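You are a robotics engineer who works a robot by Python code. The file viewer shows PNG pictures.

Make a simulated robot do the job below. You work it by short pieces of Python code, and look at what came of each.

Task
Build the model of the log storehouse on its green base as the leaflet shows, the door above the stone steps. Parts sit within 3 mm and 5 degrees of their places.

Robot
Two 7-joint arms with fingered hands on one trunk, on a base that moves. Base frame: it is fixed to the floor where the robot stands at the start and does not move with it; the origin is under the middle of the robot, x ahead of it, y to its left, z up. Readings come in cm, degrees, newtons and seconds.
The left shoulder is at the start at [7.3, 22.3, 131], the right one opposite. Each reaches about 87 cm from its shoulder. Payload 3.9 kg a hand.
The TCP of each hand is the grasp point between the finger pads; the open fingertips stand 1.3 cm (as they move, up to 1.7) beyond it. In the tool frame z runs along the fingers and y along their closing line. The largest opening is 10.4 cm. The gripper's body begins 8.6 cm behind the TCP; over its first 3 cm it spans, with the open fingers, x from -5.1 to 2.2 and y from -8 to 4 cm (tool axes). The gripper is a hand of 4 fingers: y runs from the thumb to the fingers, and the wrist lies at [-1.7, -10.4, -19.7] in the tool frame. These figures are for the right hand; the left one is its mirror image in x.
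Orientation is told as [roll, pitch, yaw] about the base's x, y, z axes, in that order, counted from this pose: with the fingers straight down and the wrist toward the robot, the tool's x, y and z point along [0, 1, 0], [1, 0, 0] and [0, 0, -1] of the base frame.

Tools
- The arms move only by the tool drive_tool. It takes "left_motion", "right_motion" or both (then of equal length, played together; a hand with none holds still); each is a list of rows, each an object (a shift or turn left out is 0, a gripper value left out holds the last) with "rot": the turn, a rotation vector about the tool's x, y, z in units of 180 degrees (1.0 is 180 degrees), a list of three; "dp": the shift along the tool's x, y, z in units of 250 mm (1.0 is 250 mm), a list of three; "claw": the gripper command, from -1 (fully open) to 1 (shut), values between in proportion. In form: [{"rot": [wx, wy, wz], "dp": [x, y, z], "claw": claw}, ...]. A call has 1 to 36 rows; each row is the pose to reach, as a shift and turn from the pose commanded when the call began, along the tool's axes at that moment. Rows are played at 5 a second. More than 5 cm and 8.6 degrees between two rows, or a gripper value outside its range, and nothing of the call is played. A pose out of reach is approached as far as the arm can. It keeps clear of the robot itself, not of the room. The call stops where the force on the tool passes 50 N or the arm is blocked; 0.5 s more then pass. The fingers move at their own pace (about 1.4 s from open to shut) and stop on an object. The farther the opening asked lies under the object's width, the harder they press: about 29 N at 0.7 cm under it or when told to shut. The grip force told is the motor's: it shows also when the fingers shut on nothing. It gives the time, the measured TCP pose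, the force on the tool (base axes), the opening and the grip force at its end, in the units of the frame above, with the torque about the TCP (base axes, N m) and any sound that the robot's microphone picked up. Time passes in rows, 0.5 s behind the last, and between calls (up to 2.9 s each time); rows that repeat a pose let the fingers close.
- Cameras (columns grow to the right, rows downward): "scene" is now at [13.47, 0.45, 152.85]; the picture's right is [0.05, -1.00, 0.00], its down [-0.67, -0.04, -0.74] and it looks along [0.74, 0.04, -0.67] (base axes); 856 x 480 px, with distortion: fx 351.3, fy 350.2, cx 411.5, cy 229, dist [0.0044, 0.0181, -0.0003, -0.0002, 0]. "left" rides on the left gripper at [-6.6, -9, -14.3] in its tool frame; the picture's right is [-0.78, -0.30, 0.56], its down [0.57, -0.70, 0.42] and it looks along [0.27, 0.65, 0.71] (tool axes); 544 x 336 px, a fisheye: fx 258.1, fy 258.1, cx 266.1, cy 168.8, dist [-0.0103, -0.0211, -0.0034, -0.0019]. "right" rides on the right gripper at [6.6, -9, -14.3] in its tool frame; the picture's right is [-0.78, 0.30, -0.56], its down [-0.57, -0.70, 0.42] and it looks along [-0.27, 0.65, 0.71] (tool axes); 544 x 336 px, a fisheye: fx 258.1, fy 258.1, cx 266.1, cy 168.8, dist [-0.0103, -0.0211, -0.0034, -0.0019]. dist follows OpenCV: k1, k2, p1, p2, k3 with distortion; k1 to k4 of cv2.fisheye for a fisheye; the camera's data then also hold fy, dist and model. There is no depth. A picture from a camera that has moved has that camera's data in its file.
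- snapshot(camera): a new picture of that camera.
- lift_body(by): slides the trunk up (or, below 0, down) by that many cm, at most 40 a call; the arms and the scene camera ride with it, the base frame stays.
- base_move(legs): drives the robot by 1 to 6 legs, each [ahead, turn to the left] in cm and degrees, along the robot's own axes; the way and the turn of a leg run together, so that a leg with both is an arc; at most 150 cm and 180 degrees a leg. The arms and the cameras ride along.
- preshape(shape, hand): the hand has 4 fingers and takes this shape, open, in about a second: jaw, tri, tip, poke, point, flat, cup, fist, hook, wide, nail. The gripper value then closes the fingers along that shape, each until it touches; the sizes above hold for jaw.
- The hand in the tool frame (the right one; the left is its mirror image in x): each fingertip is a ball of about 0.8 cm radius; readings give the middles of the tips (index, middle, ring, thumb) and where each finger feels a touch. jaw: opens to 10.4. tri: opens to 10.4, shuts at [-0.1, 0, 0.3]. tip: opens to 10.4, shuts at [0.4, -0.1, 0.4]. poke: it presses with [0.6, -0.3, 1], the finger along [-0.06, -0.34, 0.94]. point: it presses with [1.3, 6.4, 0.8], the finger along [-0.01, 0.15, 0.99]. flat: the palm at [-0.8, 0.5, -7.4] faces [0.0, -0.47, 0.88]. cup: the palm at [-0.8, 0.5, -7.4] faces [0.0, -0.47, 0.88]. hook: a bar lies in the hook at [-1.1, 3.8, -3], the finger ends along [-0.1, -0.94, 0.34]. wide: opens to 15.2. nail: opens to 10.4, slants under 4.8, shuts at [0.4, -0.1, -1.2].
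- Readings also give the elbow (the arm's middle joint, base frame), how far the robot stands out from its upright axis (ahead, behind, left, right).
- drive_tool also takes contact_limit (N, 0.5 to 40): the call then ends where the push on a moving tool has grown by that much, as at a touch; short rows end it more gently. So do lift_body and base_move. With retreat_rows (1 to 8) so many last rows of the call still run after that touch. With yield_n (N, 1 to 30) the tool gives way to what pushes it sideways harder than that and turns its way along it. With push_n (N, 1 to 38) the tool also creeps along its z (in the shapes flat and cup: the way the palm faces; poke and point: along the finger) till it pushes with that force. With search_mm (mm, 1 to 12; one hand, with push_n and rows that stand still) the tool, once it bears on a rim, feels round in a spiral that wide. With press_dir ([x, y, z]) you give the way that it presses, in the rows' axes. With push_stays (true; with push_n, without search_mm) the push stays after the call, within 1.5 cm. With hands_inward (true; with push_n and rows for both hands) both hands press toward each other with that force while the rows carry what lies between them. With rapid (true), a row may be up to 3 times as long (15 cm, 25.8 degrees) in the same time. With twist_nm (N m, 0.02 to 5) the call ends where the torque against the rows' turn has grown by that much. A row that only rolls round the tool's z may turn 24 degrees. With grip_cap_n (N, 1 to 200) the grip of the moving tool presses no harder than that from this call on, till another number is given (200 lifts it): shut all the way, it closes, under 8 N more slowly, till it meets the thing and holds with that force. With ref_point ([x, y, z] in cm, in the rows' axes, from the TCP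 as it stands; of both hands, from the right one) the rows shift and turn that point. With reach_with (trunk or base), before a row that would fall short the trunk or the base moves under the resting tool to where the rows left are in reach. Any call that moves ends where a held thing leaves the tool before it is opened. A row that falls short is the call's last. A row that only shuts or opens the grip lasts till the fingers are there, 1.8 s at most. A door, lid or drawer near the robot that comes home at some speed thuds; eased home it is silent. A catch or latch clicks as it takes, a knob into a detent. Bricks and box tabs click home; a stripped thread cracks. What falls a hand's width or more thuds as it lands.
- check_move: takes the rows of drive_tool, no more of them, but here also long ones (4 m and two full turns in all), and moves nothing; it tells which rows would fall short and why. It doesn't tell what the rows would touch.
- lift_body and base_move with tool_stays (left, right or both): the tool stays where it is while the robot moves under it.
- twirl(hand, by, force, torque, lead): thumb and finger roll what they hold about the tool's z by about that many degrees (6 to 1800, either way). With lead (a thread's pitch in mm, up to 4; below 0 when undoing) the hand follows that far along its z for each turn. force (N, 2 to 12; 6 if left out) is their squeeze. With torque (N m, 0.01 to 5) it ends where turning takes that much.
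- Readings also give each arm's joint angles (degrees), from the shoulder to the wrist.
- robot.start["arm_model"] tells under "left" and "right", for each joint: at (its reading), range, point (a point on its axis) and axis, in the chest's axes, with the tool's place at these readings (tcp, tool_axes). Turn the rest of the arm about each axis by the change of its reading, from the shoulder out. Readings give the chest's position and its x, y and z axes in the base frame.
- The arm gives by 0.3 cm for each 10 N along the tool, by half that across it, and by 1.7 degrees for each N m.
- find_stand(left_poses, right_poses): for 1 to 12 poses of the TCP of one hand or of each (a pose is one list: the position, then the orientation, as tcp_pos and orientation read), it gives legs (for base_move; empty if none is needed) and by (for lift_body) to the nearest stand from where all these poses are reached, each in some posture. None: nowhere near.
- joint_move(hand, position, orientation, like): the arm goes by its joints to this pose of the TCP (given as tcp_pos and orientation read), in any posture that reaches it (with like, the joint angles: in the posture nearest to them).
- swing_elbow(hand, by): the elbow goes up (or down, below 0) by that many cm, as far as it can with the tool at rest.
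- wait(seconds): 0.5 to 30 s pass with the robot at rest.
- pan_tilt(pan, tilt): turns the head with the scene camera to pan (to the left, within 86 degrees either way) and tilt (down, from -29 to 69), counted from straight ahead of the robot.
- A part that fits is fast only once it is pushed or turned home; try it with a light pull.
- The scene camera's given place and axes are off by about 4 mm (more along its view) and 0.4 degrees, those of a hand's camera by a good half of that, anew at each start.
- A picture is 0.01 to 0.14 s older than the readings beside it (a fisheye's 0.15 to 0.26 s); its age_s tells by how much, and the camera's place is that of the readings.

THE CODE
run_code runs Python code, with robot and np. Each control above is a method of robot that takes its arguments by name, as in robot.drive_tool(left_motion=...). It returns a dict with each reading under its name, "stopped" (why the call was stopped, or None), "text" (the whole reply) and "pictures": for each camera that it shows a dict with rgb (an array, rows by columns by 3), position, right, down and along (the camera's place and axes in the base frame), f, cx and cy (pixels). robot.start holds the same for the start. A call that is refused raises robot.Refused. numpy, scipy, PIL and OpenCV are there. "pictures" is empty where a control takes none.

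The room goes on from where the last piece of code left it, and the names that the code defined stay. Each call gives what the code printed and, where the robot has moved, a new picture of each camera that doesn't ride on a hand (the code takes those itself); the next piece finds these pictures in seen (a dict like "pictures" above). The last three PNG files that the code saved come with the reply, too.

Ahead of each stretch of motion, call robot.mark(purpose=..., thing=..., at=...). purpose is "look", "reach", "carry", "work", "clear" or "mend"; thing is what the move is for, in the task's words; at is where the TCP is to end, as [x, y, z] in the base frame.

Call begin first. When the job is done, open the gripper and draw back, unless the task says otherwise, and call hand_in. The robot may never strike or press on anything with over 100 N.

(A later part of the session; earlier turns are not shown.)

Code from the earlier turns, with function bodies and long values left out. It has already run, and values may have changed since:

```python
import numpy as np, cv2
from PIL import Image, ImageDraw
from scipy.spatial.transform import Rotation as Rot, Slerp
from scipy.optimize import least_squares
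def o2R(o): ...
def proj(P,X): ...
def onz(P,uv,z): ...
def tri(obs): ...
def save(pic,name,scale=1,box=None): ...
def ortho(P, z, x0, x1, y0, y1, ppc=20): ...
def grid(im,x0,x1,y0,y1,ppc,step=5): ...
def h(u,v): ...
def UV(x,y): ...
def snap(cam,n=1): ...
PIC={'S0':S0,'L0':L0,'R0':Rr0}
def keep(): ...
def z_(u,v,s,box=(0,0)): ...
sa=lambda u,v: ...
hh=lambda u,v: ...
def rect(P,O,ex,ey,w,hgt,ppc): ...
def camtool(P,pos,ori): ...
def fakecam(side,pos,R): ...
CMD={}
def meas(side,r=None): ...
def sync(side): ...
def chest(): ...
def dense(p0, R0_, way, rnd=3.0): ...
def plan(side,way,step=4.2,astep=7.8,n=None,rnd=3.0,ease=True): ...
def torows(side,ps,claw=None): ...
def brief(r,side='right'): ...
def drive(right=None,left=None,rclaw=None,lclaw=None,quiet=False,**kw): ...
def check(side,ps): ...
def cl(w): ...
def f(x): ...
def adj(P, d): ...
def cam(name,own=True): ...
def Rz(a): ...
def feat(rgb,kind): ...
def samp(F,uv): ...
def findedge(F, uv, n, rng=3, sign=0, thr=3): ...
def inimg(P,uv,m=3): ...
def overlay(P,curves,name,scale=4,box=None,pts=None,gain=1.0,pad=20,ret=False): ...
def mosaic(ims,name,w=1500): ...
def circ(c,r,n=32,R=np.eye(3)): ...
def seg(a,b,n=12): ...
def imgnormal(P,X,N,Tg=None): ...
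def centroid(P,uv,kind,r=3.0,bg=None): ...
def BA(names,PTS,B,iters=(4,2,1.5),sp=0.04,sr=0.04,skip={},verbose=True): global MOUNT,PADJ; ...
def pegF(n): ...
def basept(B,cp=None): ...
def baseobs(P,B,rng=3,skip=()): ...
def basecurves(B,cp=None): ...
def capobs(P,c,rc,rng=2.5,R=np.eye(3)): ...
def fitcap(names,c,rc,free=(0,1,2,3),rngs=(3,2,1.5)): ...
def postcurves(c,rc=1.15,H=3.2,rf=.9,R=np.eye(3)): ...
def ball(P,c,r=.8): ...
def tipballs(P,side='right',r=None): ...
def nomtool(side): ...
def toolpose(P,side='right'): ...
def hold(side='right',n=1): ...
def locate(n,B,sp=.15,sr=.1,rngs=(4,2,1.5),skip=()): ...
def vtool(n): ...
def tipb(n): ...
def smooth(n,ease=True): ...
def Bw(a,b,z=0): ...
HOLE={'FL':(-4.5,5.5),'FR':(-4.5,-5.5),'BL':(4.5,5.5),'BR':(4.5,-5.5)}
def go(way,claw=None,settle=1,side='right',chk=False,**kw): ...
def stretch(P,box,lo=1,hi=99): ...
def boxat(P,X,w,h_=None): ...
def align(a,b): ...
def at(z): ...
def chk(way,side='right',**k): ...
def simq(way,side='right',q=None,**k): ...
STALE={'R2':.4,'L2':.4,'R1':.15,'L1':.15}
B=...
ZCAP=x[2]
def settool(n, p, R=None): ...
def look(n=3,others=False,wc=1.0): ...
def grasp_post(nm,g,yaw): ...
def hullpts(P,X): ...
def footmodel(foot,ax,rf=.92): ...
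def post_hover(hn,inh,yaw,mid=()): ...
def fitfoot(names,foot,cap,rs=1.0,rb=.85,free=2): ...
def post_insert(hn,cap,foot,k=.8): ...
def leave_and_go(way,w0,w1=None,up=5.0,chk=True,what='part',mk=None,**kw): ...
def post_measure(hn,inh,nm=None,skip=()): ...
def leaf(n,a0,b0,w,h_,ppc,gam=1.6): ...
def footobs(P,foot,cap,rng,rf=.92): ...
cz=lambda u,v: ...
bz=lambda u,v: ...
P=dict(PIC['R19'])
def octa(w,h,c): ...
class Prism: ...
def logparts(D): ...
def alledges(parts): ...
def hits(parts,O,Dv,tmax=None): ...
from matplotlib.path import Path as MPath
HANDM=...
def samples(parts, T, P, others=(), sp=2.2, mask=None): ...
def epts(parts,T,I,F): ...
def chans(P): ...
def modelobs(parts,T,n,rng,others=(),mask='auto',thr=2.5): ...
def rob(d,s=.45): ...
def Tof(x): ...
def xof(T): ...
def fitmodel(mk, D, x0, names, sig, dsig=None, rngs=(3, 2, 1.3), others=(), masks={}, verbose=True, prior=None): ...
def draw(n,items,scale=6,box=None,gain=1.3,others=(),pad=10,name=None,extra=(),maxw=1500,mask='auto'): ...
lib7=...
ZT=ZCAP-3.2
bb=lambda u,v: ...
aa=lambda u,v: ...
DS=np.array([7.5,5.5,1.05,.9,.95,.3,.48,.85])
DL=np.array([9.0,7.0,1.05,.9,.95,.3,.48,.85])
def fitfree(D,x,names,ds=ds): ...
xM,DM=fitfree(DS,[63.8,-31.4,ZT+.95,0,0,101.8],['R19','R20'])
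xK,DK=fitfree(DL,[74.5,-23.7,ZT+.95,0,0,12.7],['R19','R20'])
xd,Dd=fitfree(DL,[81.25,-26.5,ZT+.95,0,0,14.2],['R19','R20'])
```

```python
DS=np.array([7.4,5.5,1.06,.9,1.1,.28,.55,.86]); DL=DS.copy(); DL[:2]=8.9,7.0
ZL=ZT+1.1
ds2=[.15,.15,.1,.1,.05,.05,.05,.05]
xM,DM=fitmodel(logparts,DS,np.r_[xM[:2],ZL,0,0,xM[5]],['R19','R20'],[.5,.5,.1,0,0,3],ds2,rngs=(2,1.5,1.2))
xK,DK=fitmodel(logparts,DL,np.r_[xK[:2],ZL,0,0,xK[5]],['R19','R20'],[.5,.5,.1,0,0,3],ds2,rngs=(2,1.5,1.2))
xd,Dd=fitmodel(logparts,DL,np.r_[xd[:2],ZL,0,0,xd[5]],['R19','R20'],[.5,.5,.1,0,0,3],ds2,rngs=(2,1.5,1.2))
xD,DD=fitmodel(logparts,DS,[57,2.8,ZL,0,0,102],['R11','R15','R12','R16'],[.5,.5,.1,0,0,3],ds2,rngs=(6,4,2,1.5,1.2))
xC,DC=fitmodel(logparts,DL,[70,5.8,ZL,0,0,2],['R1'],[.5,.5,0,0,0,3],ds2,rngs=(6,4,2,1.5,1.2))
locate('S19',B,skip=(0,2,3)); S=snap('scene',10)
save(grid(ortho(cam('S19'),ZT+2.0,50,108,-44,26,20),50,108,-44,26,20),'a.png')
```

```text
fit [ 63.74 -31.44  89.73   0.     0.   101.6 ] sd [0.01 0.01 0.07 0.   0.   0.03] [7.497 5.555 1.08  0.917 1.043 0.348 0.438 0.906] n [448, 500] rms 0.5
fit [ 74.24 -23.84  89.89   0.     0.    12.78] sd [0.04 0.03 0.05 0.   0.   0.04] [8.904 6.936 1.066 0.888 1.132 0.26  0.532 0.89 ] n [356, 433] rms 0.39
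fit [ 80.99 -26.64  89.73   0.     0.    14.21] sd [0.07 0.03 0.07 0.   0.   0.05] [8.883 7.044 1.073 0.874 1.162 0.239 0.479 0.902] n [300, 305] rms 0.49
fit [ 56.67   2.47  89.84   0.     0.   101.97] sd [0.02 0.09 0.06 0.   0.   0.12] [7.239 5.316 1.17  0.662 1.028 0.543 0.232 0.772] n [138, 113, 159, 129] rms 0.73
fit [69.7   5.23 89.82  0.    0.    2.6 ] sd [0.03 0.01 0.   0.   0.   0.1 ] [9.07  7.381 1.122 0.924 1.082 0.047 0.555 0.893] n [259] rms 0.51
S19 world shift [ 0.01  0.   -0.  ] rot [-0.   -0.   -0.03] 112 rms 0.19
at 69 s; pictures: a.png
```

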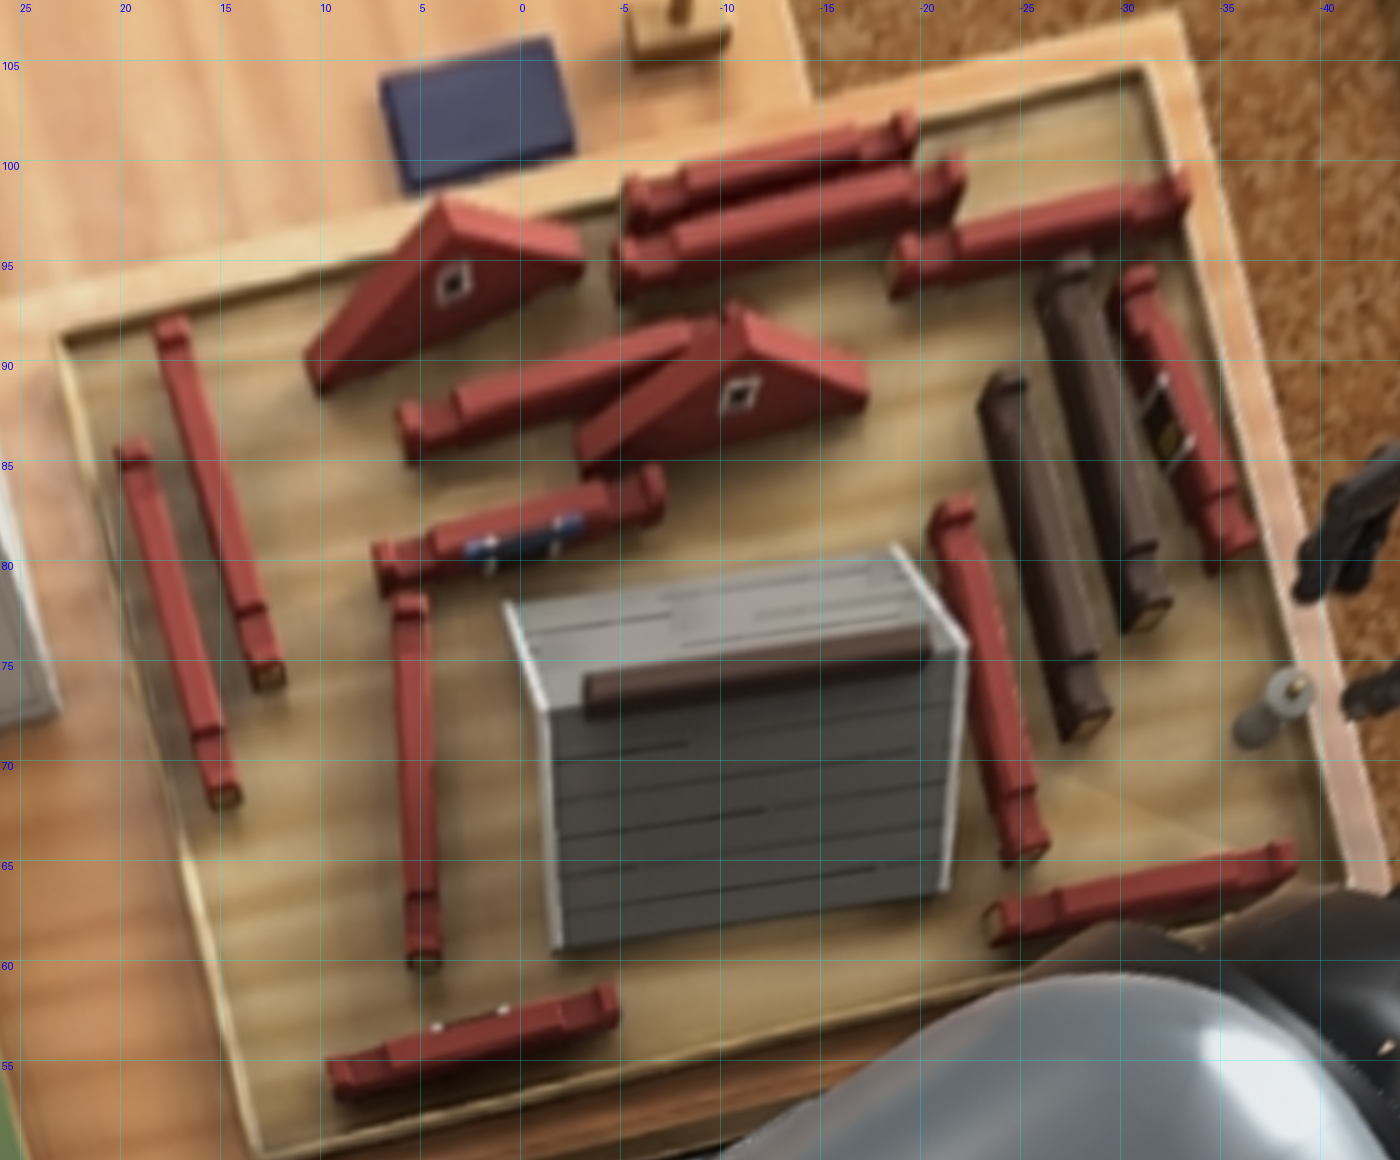

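```python
DS=np.array([7.42,5.5,1.07,.9,1.1,.28,.53,.88]); DL=DS.copy(); DL[:2]=8.92,7.0
PS,PL=logparts(DS),logparts(DL)
init={'A':(76.8,17.1,14.5,1),'B':(83.1,15.2,15,1),'C':(69.3,5.2,2.5,1),'D':(56.3,2.4,103,0),'E':(81.9,0,104,0),'F':(89.3,-2.6,105,1),'G':(97.2,-13.6,104.5,1),'H':(99.9,-12.6,103,0),'I':(96.8,-26,102.5,0),'J':(87.7,-33.2,19,0),'K':(74.3,-23.8,12.8,1),'M':(63.7,-31.4,101.6,0),'dk1':(81.05,-26.6,14.2,1),'dk2':(86.5,-29.6,14.3,1)}
LG={}
for k,(x,y,a,l) in init.items():
    x0=np.array([x,y,ZL,0,0,a]); oth=[((PL if v[3] else PS),Tof([v[0],v[1],ZL,0,0,v[2]])) for j,v in init.items() if j!=k and np.hypot(v[0]-x,v[1]-y)<8]
    print(k,end=' '); xx,_=fitmodel(logparts,DL if l else DS,x0,['S19','S0'],[.4,.4,0,0,0,2],rngs=(2,1.5,1.2),others=oth)
    LG[k]=dict(x=xx,D=DL if l else DS,parts=PL if l else PS)
draw('S19',[(v['parts'],Tof(v['x'])) for v in LG.values()],6,name='a.png')
```

```text
A fit [77.14 17.22 89.82  0.    0.   15.  ] sd [0.05 0.02 0.   0.   0.   0.17]  n [110, 82] rms 0.47
B fit [83.14 15.2  89.82  0.    0.   16.12] sd [0.06 0.02 0.   0.   0.   0.15]  n [140, 106] rms 0.43
C fit [69.25  5.18 89.82  0.    0.    2.67] sd [0.05 0.01 0.   0.   0.   0.12]  n [135, 128] rms 0.36
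D fit [ 56.14   2.3   89.82   0.     0.   104.79] sd [0.02 0.03 0.   0.   0.   0.18]  n [125, 157] rms 0.49
E fit [ 81.98   0.03  89.82   0.     0.   105.24] sd [0.02 0.04 0.   0.   0.   0.29]  n [129, 110] rms 0.52
F fit [ 89.57  -2.64  89.82   0.     0.   107.74] sd [0.03 0.05 0.   0.   0.   0.27]  n [130, 126] rms 0.54
G fit [ 97.41 -13.51  89.82   0.     0.   104.44] sd [0.03 0.05 0.   0.   0.   0.27]  n [143, 124] rms 0.51
H fit [ 99.92 -12.42  89.82   0.     0.   103.15] sd [0.04 0.05 0.   0.   0.   0.42]  n [89, 69] rms 0.52
I fit [ 96.99 -26.23  89.82   0.     0.   103.29] sd [0.03 0.05 0.   0.   0.   0.33]  n [117, 108] rms 0.48
J fit [ 87.64 -33.45  89.82   0.     0.    21.57] sd [0.04 0.02 0.   0.   0.   0.28]  n [126, 87] rms 0.55
K fit [ 74.37 -23.74  89.82   0.     0.    12.6 ] sd [0.04 0.02 0.   0.   0.   0.16]  n [152, 118] rms 0.49
M fit [ 63.65 -31.36  89.82   0.     0.   101.76] sd [0.02 0.03 0.   0.   0.   0.17]  n [146, 132] rms 0.44
dk1 fit [ 80.98 -26.44  89.82   0.     0.    15.08] sd [0.05 0.02 0.   0.   0.   0.22]  n [137, 107] rms 0.51
dk2 fit [ 86.46 -29.53  89.82   0.     0.    13.45] sd [0.05 0.03 0.   0.   0.   0.26]  n [109, 95] rms 0.6
at 69 s; pictures: a.png
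```

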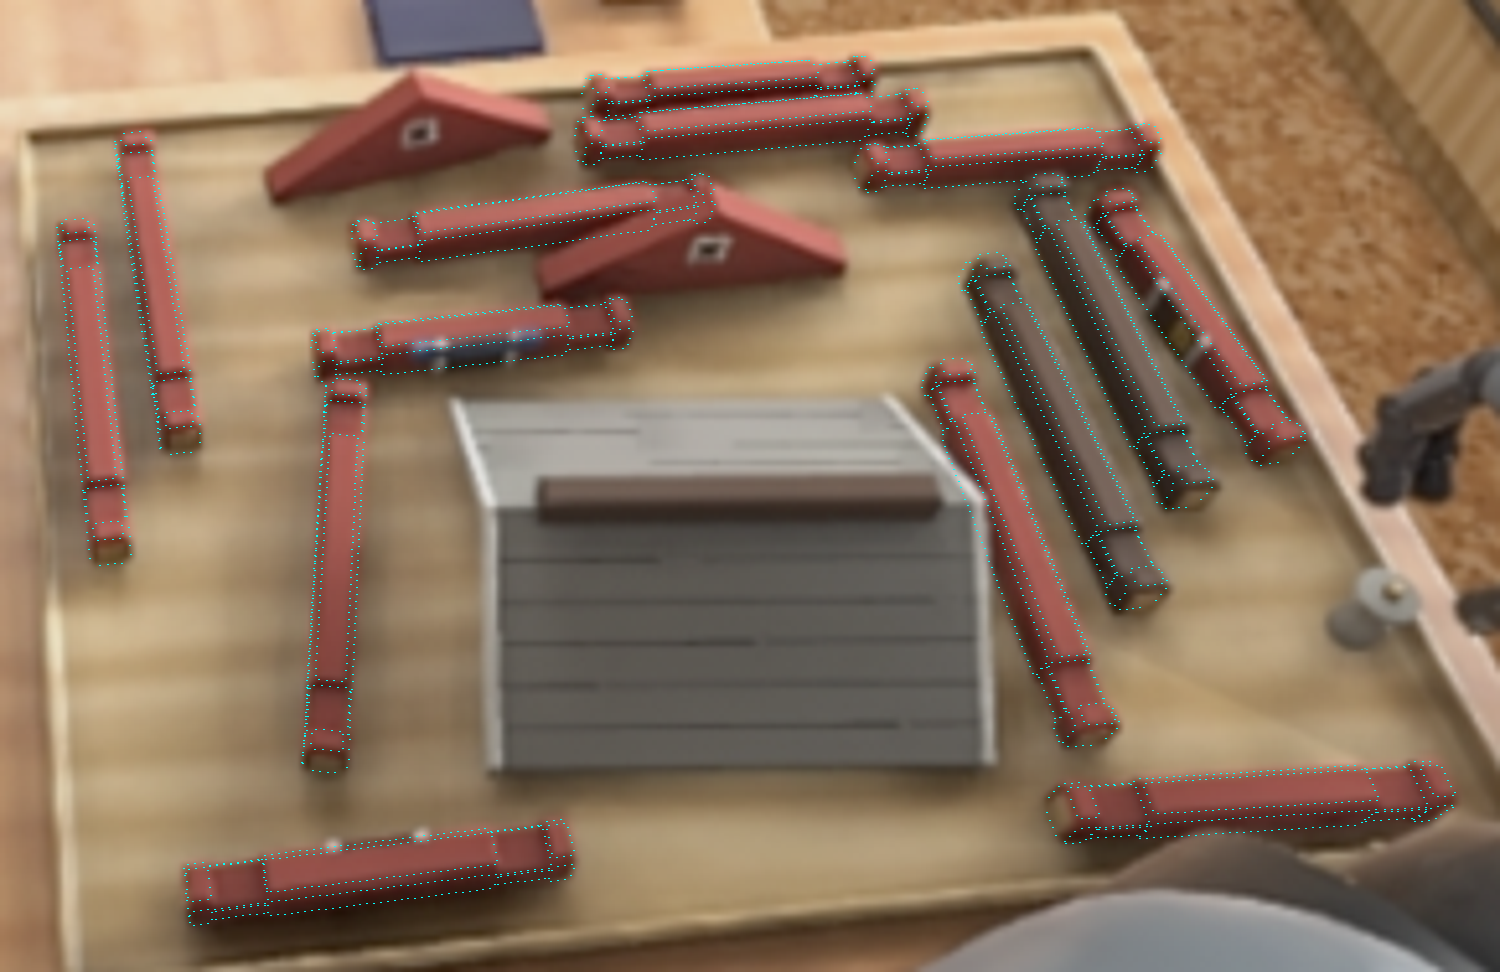

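```python
GZ=ZL+0.3+0.35   # TCP height for a log on the tray
def yawR(a,pitch=0): return o2R([0,pitch,a])
x=LG['dk1']['x']=np.array([81.0,-26.55,ZL,0,0,14.3]); g=np.r_[x[:2],GZ]; Ry=yawR(x[5]+90)
way=[([64,12,101],yawR(65)),([78,-10,102],yawR(90)),(g+[0,0,9],Ry),(g+[0,0,4.2],Ry)]
p,R=CMD['right']; print(simq([(p+[0,0,5],R)]+way+[(g,Ry)],rnd=3)[::2].round(0))
r=leave_and_go(way,3.9,2.6,what='fourth stone post',mk=('first dark sill log',g),rnd=3)
nm=look(others=True,n=6); n2='L'+nm[1:]; locate(n2,B,skip=(0,1,2,3))
for hn in HOLE:
    hp=Bw(*HOLE[hn]); x_,e=fitcap([n2],hp+[0,0,2.59],1.2,free=(0,1)); print(hn,x_[:3]-hp,e)
def nb(k,rad=9): return [(v['parts'],Tof(v['x'])) for j,v in LG.items() if j!=k and np.linalg.norm(v['x'][:2]-LG[k]['x'][:2])<rad]
xx,_=fitmodel(logparts,DL,x,[nm],[.4,.4,0,0,0,2],rngs=(4,2.5,1.5,1.2),others=nb('dk1'))
draw(nm,[(PL,Tof(xx))],4,box=(60,0,400,336),name='a.png'); save(PIC[n2],'l.png',4,(320,100,544,290))
```

```text
[[  13.   12.  -60.   99.  -14.  -72.   56.    0.   46.  -11.  111.]
 [  10.   22.  -56.  114.   -7.  -74.   47.    0.   48.  -16.  112.]
 [   4.   37.  -48.  126.    5.  -68.   37.    0.   50.  -24.  115.]
 [  -3.   54.  -37.  133.   23.  -57.   26.    0.   51.  -31.  120.]
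 [  -9.   71.  -25.  133.   46.  -43.   10.    0.   52.  -36.  128.]
 [ -16.   83.  -14.  126.   80.  -35.  -20.    0.   52.  -38.  135.]
 [ -19.   80.   -1.  113.  103.  -48.  -51.    0.   51.  -38.  134.]
 [ -20.   77.    4.   99.  112.  -62.  -73.    0.   51.  -38.  133.]
 [ -16.   75.    4.   83.  115.  -75.  -91.    0.   51.  -37.  131.]
 [  -5.   67.   -4.   67.  109.  -79. -103.    0.   53.  -35.  127.]
 [  -1.   63.   -6.   61.  107.  -79. -106.    0.   54.  -33.  126.]]
t 74.9 stop None | right [80.84, -26.55, 94.67] [-0.1, 0.1, 104.2] F [-1.3, -0.4, 0.6] T [-0.04, 0.01, 0.01] w 2.62 f 0.2
   q [-6.3, 72.8, -8.4, 69.4, 116.8, -75.5, -103.1] elbow [53.47, -35.43, 129.51] tips [[0.87, 2.07, 0.29], [-1.15, 2.1, 0.4], [-3.04, -0.7, -5.42], [-0.05, -2.24, 0.32]] chest z 139.02
   > right joints allow a turn about the tool's z of: [70.0, -100.0]
   meas-cmd [-0.16  0.    0.  ] [-0.07 -0.12 -0.1 ]
R23 tool [ 80.83 -26.41  94.75] [ -0.07   0.11 104.22]  vs cmd [-0.17  0.14  0.09] [-0.09 -0.09 -0.08]
L23 world shift [ 0.05 -0.03  0.03] rot [-0.  0. -0.] 36 rms 0.16
FL [ 0.01834958 -0.09068791  2.59      ] 0.06864917788726045
FR [-0.00662849 -0.05640157  2.59      ] 0.16230616464522102
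BL [0.10128034 0.03734873 2.59      ] 0.09716037594713986
BR [ 0.13302184 -0.08373433  2.59      ] 0.14040727005123047
fit [ 80.74 -26.63  89.82   0.     0.    14.27] sd [0.01 0.01 0.   0.   0.   0.14]  n [251] rms 0.49
at 75 s; pictures: scene, a.png, l.png
```

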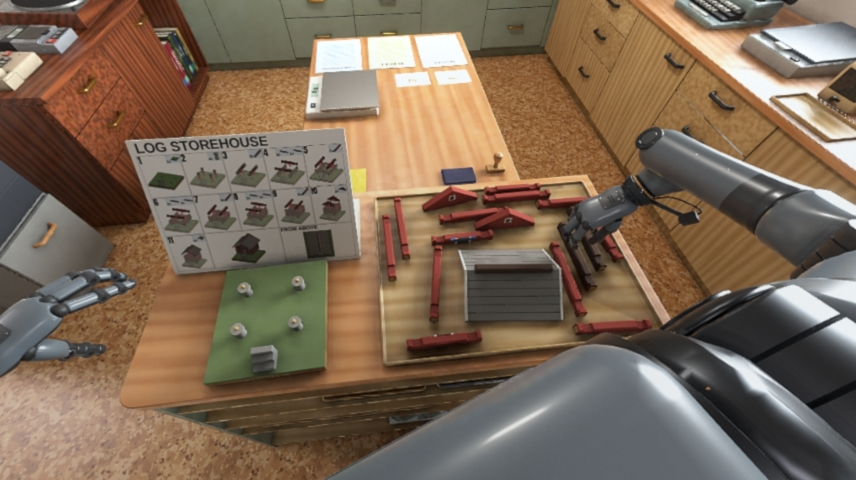

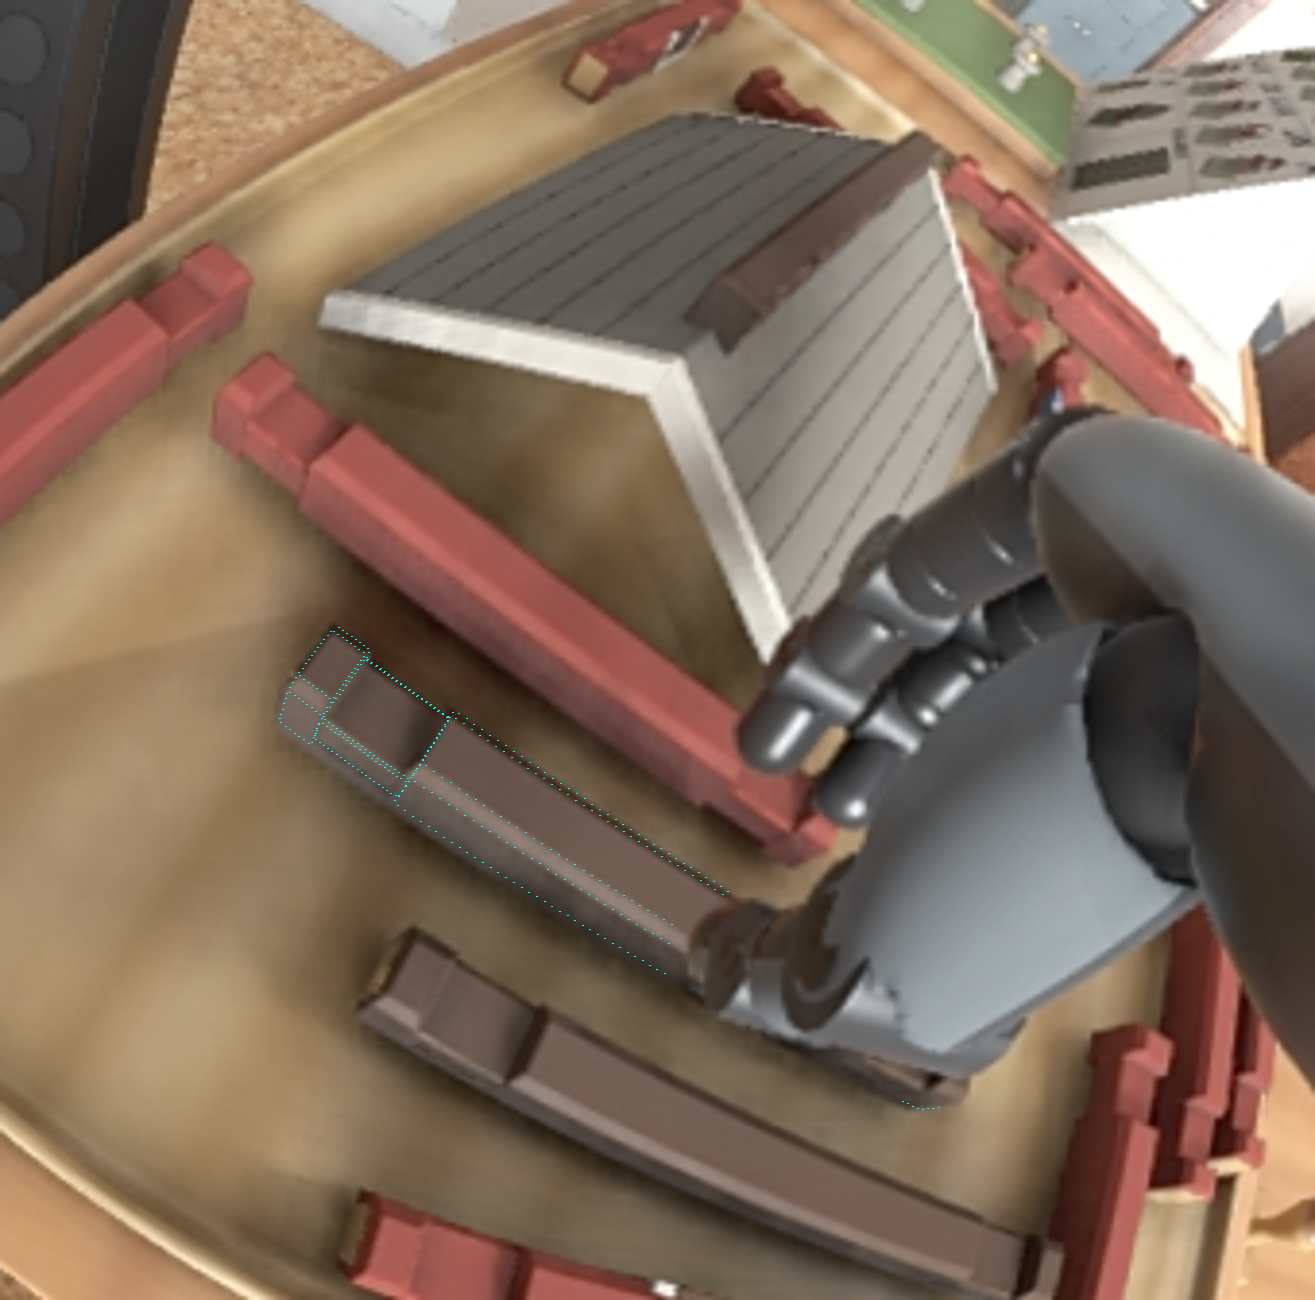

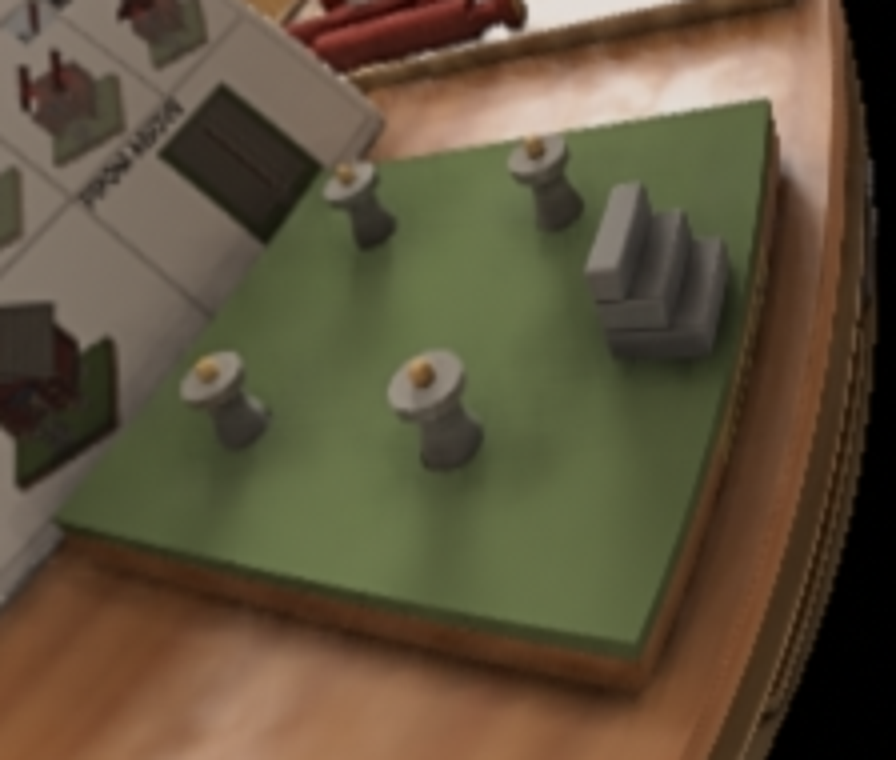

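```python
def rel(T,Tt): return Tt[1].T@(T[0]-Tt[0]),Tt[1].T@T[1]
def mul(Tt,Tr): return Tt[0]+Tt[1]@Tr[0],Tt[1]@Tr[1]
def inv(T): return -T[1].T@T[0],T[1].T
def grasp_log(k,xx,flip=0,w=2.6,off=(-.1,-.05),dz=0,cap=8,gz=None):
    Ry=yawR(xx[5]+90+flip); t=np.r_[xx[:2],(GZ if gz is None else gz)+dz]-Ry@np.array([off[0],off[1],0])
    ps,_=plan('right',[(t+[0,0,2.2],Ry),(t,Ry)],step=1.6,rnd=.8)
    r=drive(right=ps+[ps[-1]]*3,rclaw=[cl(w)]*len(ps)+[1,1,1],grip_cap_n=cap,contact_limit=8)
    n=look(others=False,n=5)
    x2,_=fitmodel(LG[k].get('mk',logparts),LG[k]['D'],xx,[n],[.3,.3,.1,1.5,.3,2],rngs=(3,2,1.3),others=nb(k))
    LG[k]['inh']=rel(Tof(x2),vtool(n)); print('in hand',LG[k]['inh'][0].round(2),Rot.from_matrix(LG[k]['inh'][1]).as_euler('xyz',degrees=True).round(1))
    draw(n,[(LG[k]['parts'],Tof(x2))],5,box=(110,90,400,330),name='a.png'); return n
nm=grasp_log('dk1',xx)
```

```text
t 78.5 stop None | right [80.63, -26.72, 90.54] [-0.1, 0.2, 104.0] F [0.3, -0.2, 0.4] T [0.02, -0.01, 0.03] w 1.51 f 8.4
   q [-1.3, 67.5, -12.7, 61.9, 113.7, -75.0, -107.4] elbow [53.83, -33.48, 127.34] tips [[0.81, 1.47, 0.39], [-1.13, 1.45, 0.29], [-3.05, -0.66, -5.97], [-0.03, -1.52, 0.31]] chest z 139.04
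   > left_mean force: [0.07, 0.24, -0.01]
   > right_mean force: [-0.14, -0.02, -0.05]
   > right_touch: [[0.82, 0.88, 0.42], [-1.11, 0.9, 0.29], -, [0.05, -0.93, 0.19]]
   > right joints allow a turn about the tool's z of: [60.0, -90.0]
   meas-cmd [ 0.   -0.11  0.07] [-0.17 -0.15 -0.27]
R24 tool [ 80.7  -26.73  90.56] [ -0.07   0.18 104.24]  vs cmd [ 0.08 -0.13  0.09] [-0.16 -0.11 -0.03]
fit [ 80.7  -26.49  89.66  -4.64  -0.05  14.42] sd [0.01 0.02 0.03 0.51 0.22 0.16]  n [261] rms 0.5
in hand [-0.09  0.18  0.85] [175.5  -0.  179.8]
at 79 s; pictures: scene, a.png
```

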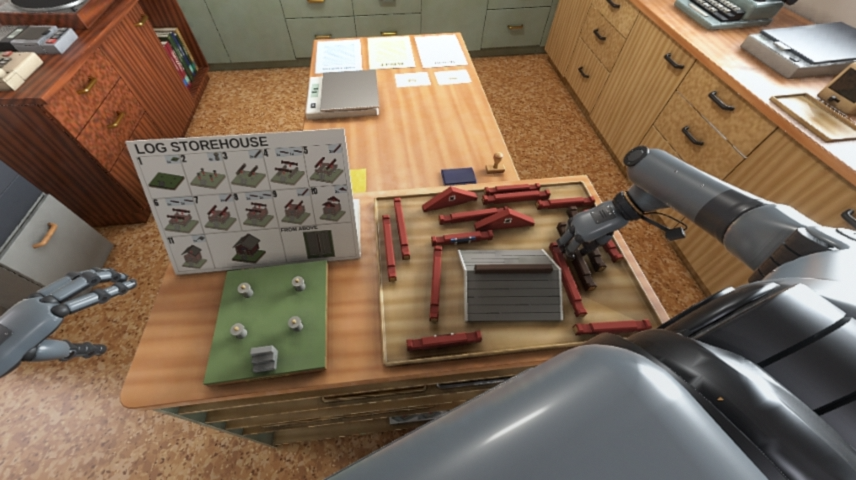

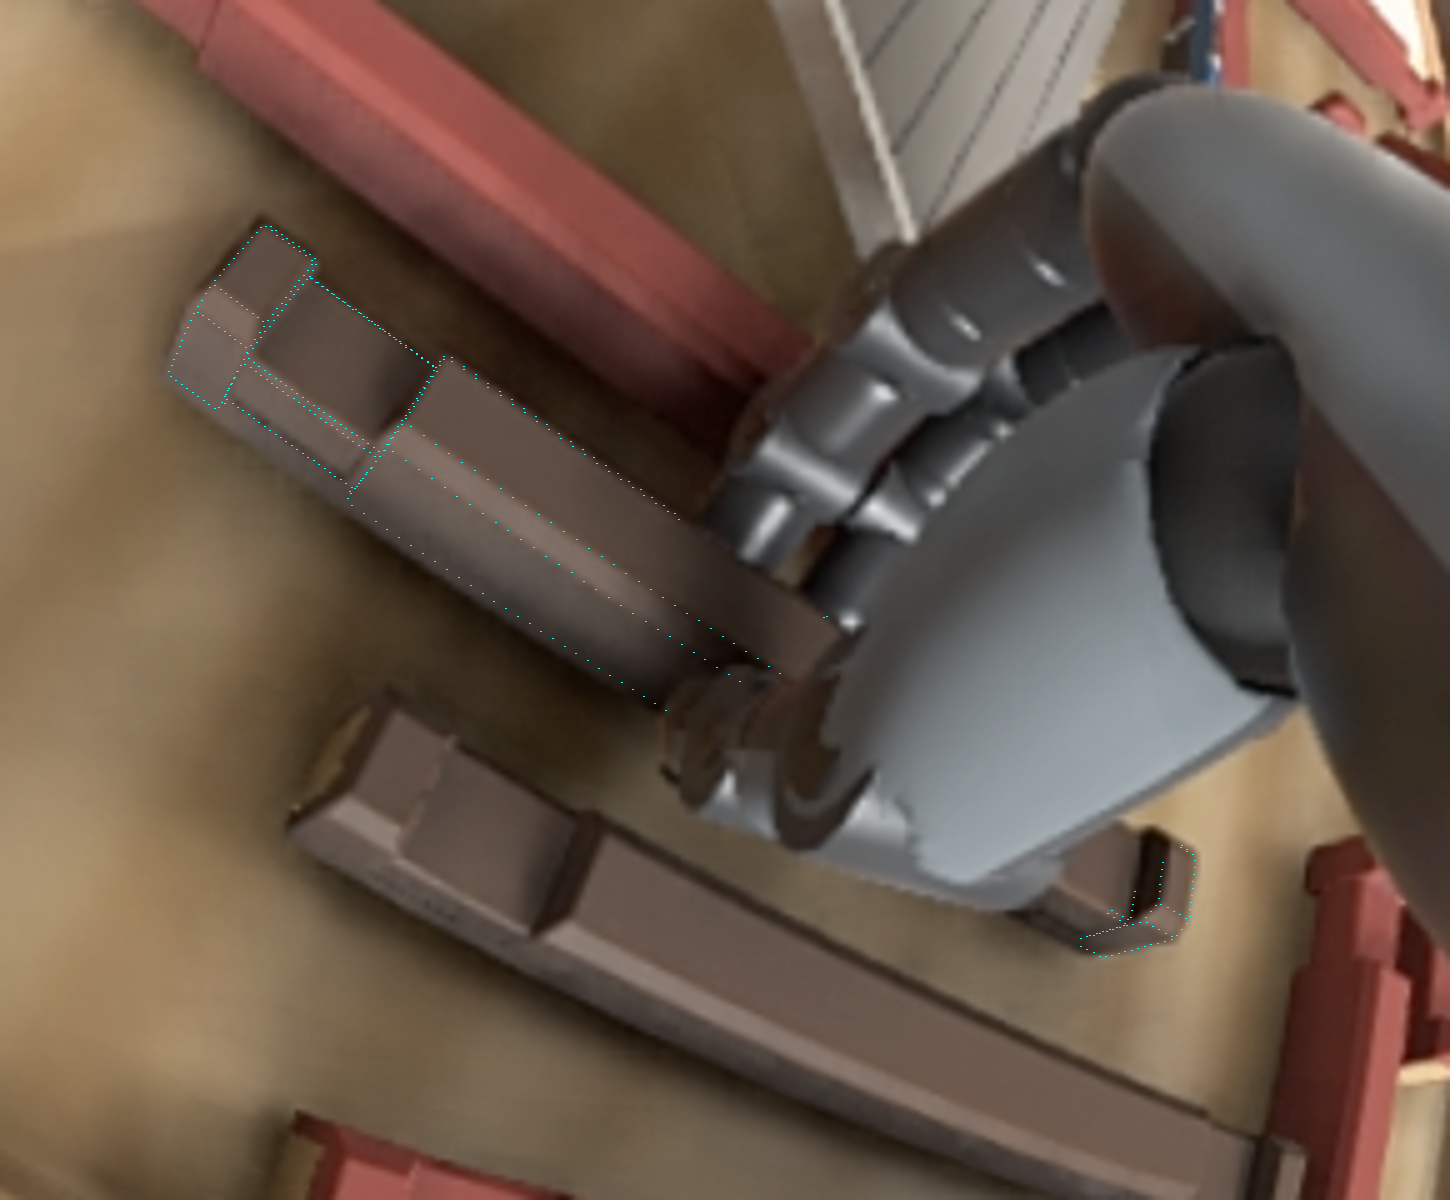

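```python
def sillparts(D):
    L,s_,nw,w,h,c,nh,nwid=D
    o=np.array([(w,h-c),(w-c,h),(-w+c,h),(-w,h-c),(-w,-h),(w,-h)]); k=np.array([(w,nh),(-w,nh),(-w,-h),(w,-h)])
    return [Prism(o,-L,-s_-nw),Prism(k,-s_-nw,-s_+nw),Prism(o,-s_+nw,s_-nw),Prism(k,s_-nw,s_+nw),Prism(o,s_+nw,L)]
ds3=[.1,.1,.1,.05,.15,.05,.1,0]
for k,names in (('dk1',['R19','R20']),('dk1',['R23']),('dk1',['R24']),('dk2',['R19','R20']),('dk2',['R23']),('dk2',['R24'])):
    print(k,names,end=' '); xs,Ds=fitmodel(sillparts,DL,LG[k]['x'],names,[.5,.5,.08,0,0,2],ds3,rngs=(5,3,2,1.5,1.2))
    if names==['R24'] and k=='dk1': x1,D1=xs,Ds
draw('R24',[(sillparts(D1),Tof(x1)),(sillparts(Ds),Tof(xs))],5,box=(110,90,400,336),name='a.png',gain=1.8)
```

```text
dk1 ['R19', 'R20'] fit [ 80.78 -26.73  89.81   0.     0.    14.26] sd [0.06 0.02 0.06 0.   0.   0.04] [ 8.997  6.686  1.126  0.876  0.939 -0.007  0.805  0.88 ] n [331, 316] rms 0.63
dk1 ['R23'] fit [ 80.75 -26.65  89.78   0.     0.    14.31] sd [0.04 0.04 0.07 0.   0.   0.11] [8.859 6.957 1.011 0.875 1.163 0.266 0.442 0.88 ] n [256] rms 0.4
dk1 ['R24'] fit [ 80.7  -26.59  89.77   0.     0.    14.37] sd [0.02 0.05 0.07 0.   0.   0.08] [8.852 6.941 1.012 0.819 1.229 0.262 0.818 0.88 ] n [263] rms 0.43
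dk2 ['R19', 'R20'] fit [ 86.66 -29.5   89.86   0.     0.    14.45] sd [0.09 0.02 0.06 0.   0.   0.05] [9.27  6.99  1.118 0.817 0.803 0.054 0.808 0.88 ] n [286, 250] rms 0.63
dk2 ['R23'] fit [ 86.58 -29.4   89.97   0.     0.    14.24] sd [0.04 0.03 0.07 0.   0.   0.05] [ 9.193  7.275  1.128  0.915  0.067 -0.001  0.181  0.88 ] n [423] rms 0.63
dk2 ['R24'] fit [ 86.28 -29.66  89.82   0.     0.    14.43] sd [0.05 0.03 0.07 0.   0.   0.05] [8.915 7.029 1.065 0.885 0.989 0.014 0.657 0.88 ] n [388] rms 0.42
at 79 s; pictures: a.png
```

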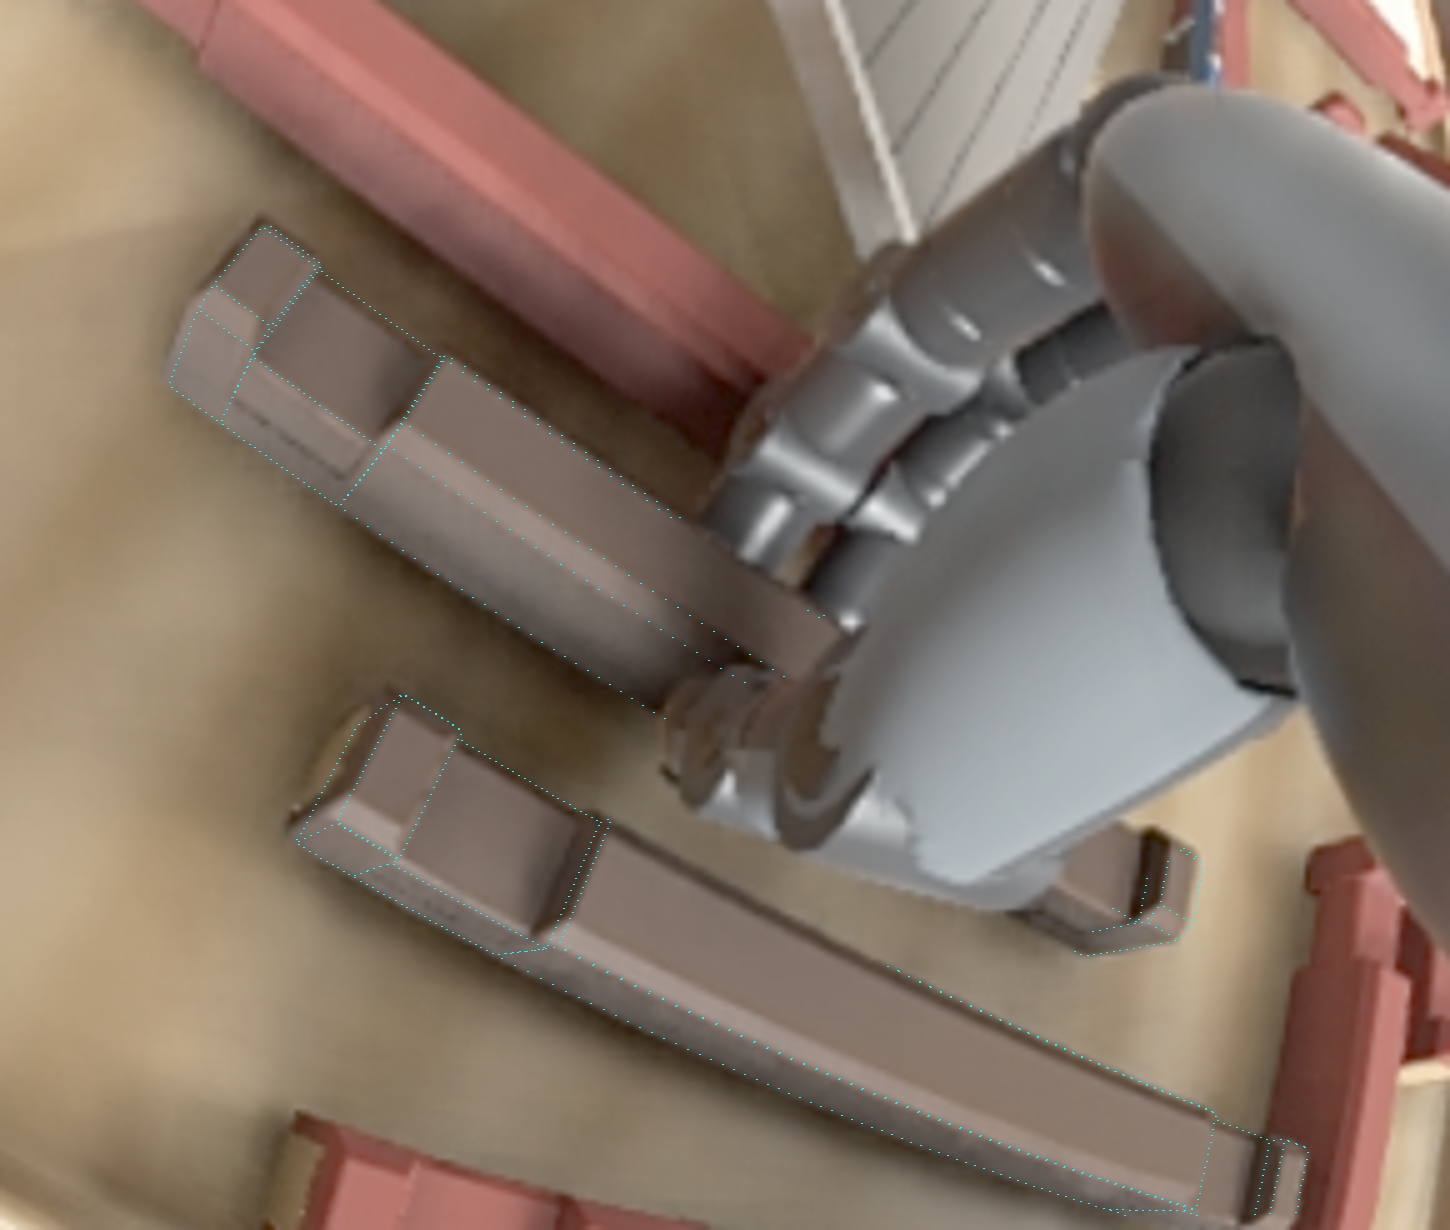

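```python
PSill=sillparts(DL)
for k in ('dk1','dk2'): LG[k].update(mk=sillparts,parts=PSill)
x1,_=fitmodel(sillparts,DL,np.r_[80.7,-26.6,ZL,0,0,14.3],['R24'],[.3,.3,.1,.3,.2,2],rngs=(2,1.5,1.2),others=nb('dk1'))
LG['dk1']['inh']=rel(Tof(x1),vtool('R24')); print(LG['dk1']['inh'][0])
LG['dk2']['x'],_=fitmodel(sillparts,DL,np.r_[86.4,-29.6,ZL,0,0,14.3],['R23','R24'],[.3,.3,0,0,0,2],rngs=(2,1.5,1.2))
# steps
def stepparts(D):
    a0,d,hw,h1=D
    return [Prism([(-hw,i*h1),(hw,i*h1),(hw,(i+1)*h1),(-hw,(i+1)*h1)],a0-(3-i)*d,a0) for i in range(3)]
TB=(B[:3].copy(),Rz(B[3]))
print([ (Rz(B[3]).T@(tri([(cam('R21'),h(*a)),(cam('L19'),z_(*b,4,(320,100)))])[0]-B[:3])).round(2) for a,b in (((318,304),(586,268)),((289,314),(622,268)),((368,402),(615,183)))])
```

```text
fit [ 80.69 -26.51  89.7   -0.21   0.03  14.62] sd [0.01 0.02 0.03 0.28 0.16 0.12]  n [219] rms 0.51
[-0.08209634  0.1544114   0.81558123]
fit [ 86.32 -29.62  89.82   0.     0.    14.39] sd [0.01 0.   0.   0.   0.   0.03]  n [395, 363] rms 0.38
[array([-9.02,  1.83,  3.33]), array([-10.19,   1.85,   3.27]), array([-9.08, -1.95,  3.38])]
at 79 s; pictures: none, as the robot has not moved
```

```python
def stepparts(D):
    a0,d,hw,h1,d2=D
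    return [Prism([(-hw,i*h1),(hw,i*h1),(hw,(i+1)*h1),(-hw,(i+1)*h1)],a0-d-(2-i)*d2,a0) for i in range(3)]
DST=np.array([-9.0,1.2,1.95,1.1,1.2])
_,DST=fitmodel(stepparts,DST,np.r_[B[:3],0,0,B[3]],['R21','R22','L19','L3','R2','L1'],[0]*6,[.3,.2,.2,.1,.2],rngs=(3,2,1.5,1.2))
PST=stepparts(DST)
mosaic([draw(n,[(PST,TB)],s_,pad=6) for n,s_ in (('R21',7),('L19',9),('R2',8),('L1',9))],'a.png')
```

```text
fit [57.78 38.47 90.38  0.    0.   15.5 ] sd [0. 0. 0. 0. 0. 0.] [-8.956  1.103  1.92   1.12   1.206] n [202, 223, 113, 114, 97, 111] rms 0.57
at 79 s; pictures: a.png
```

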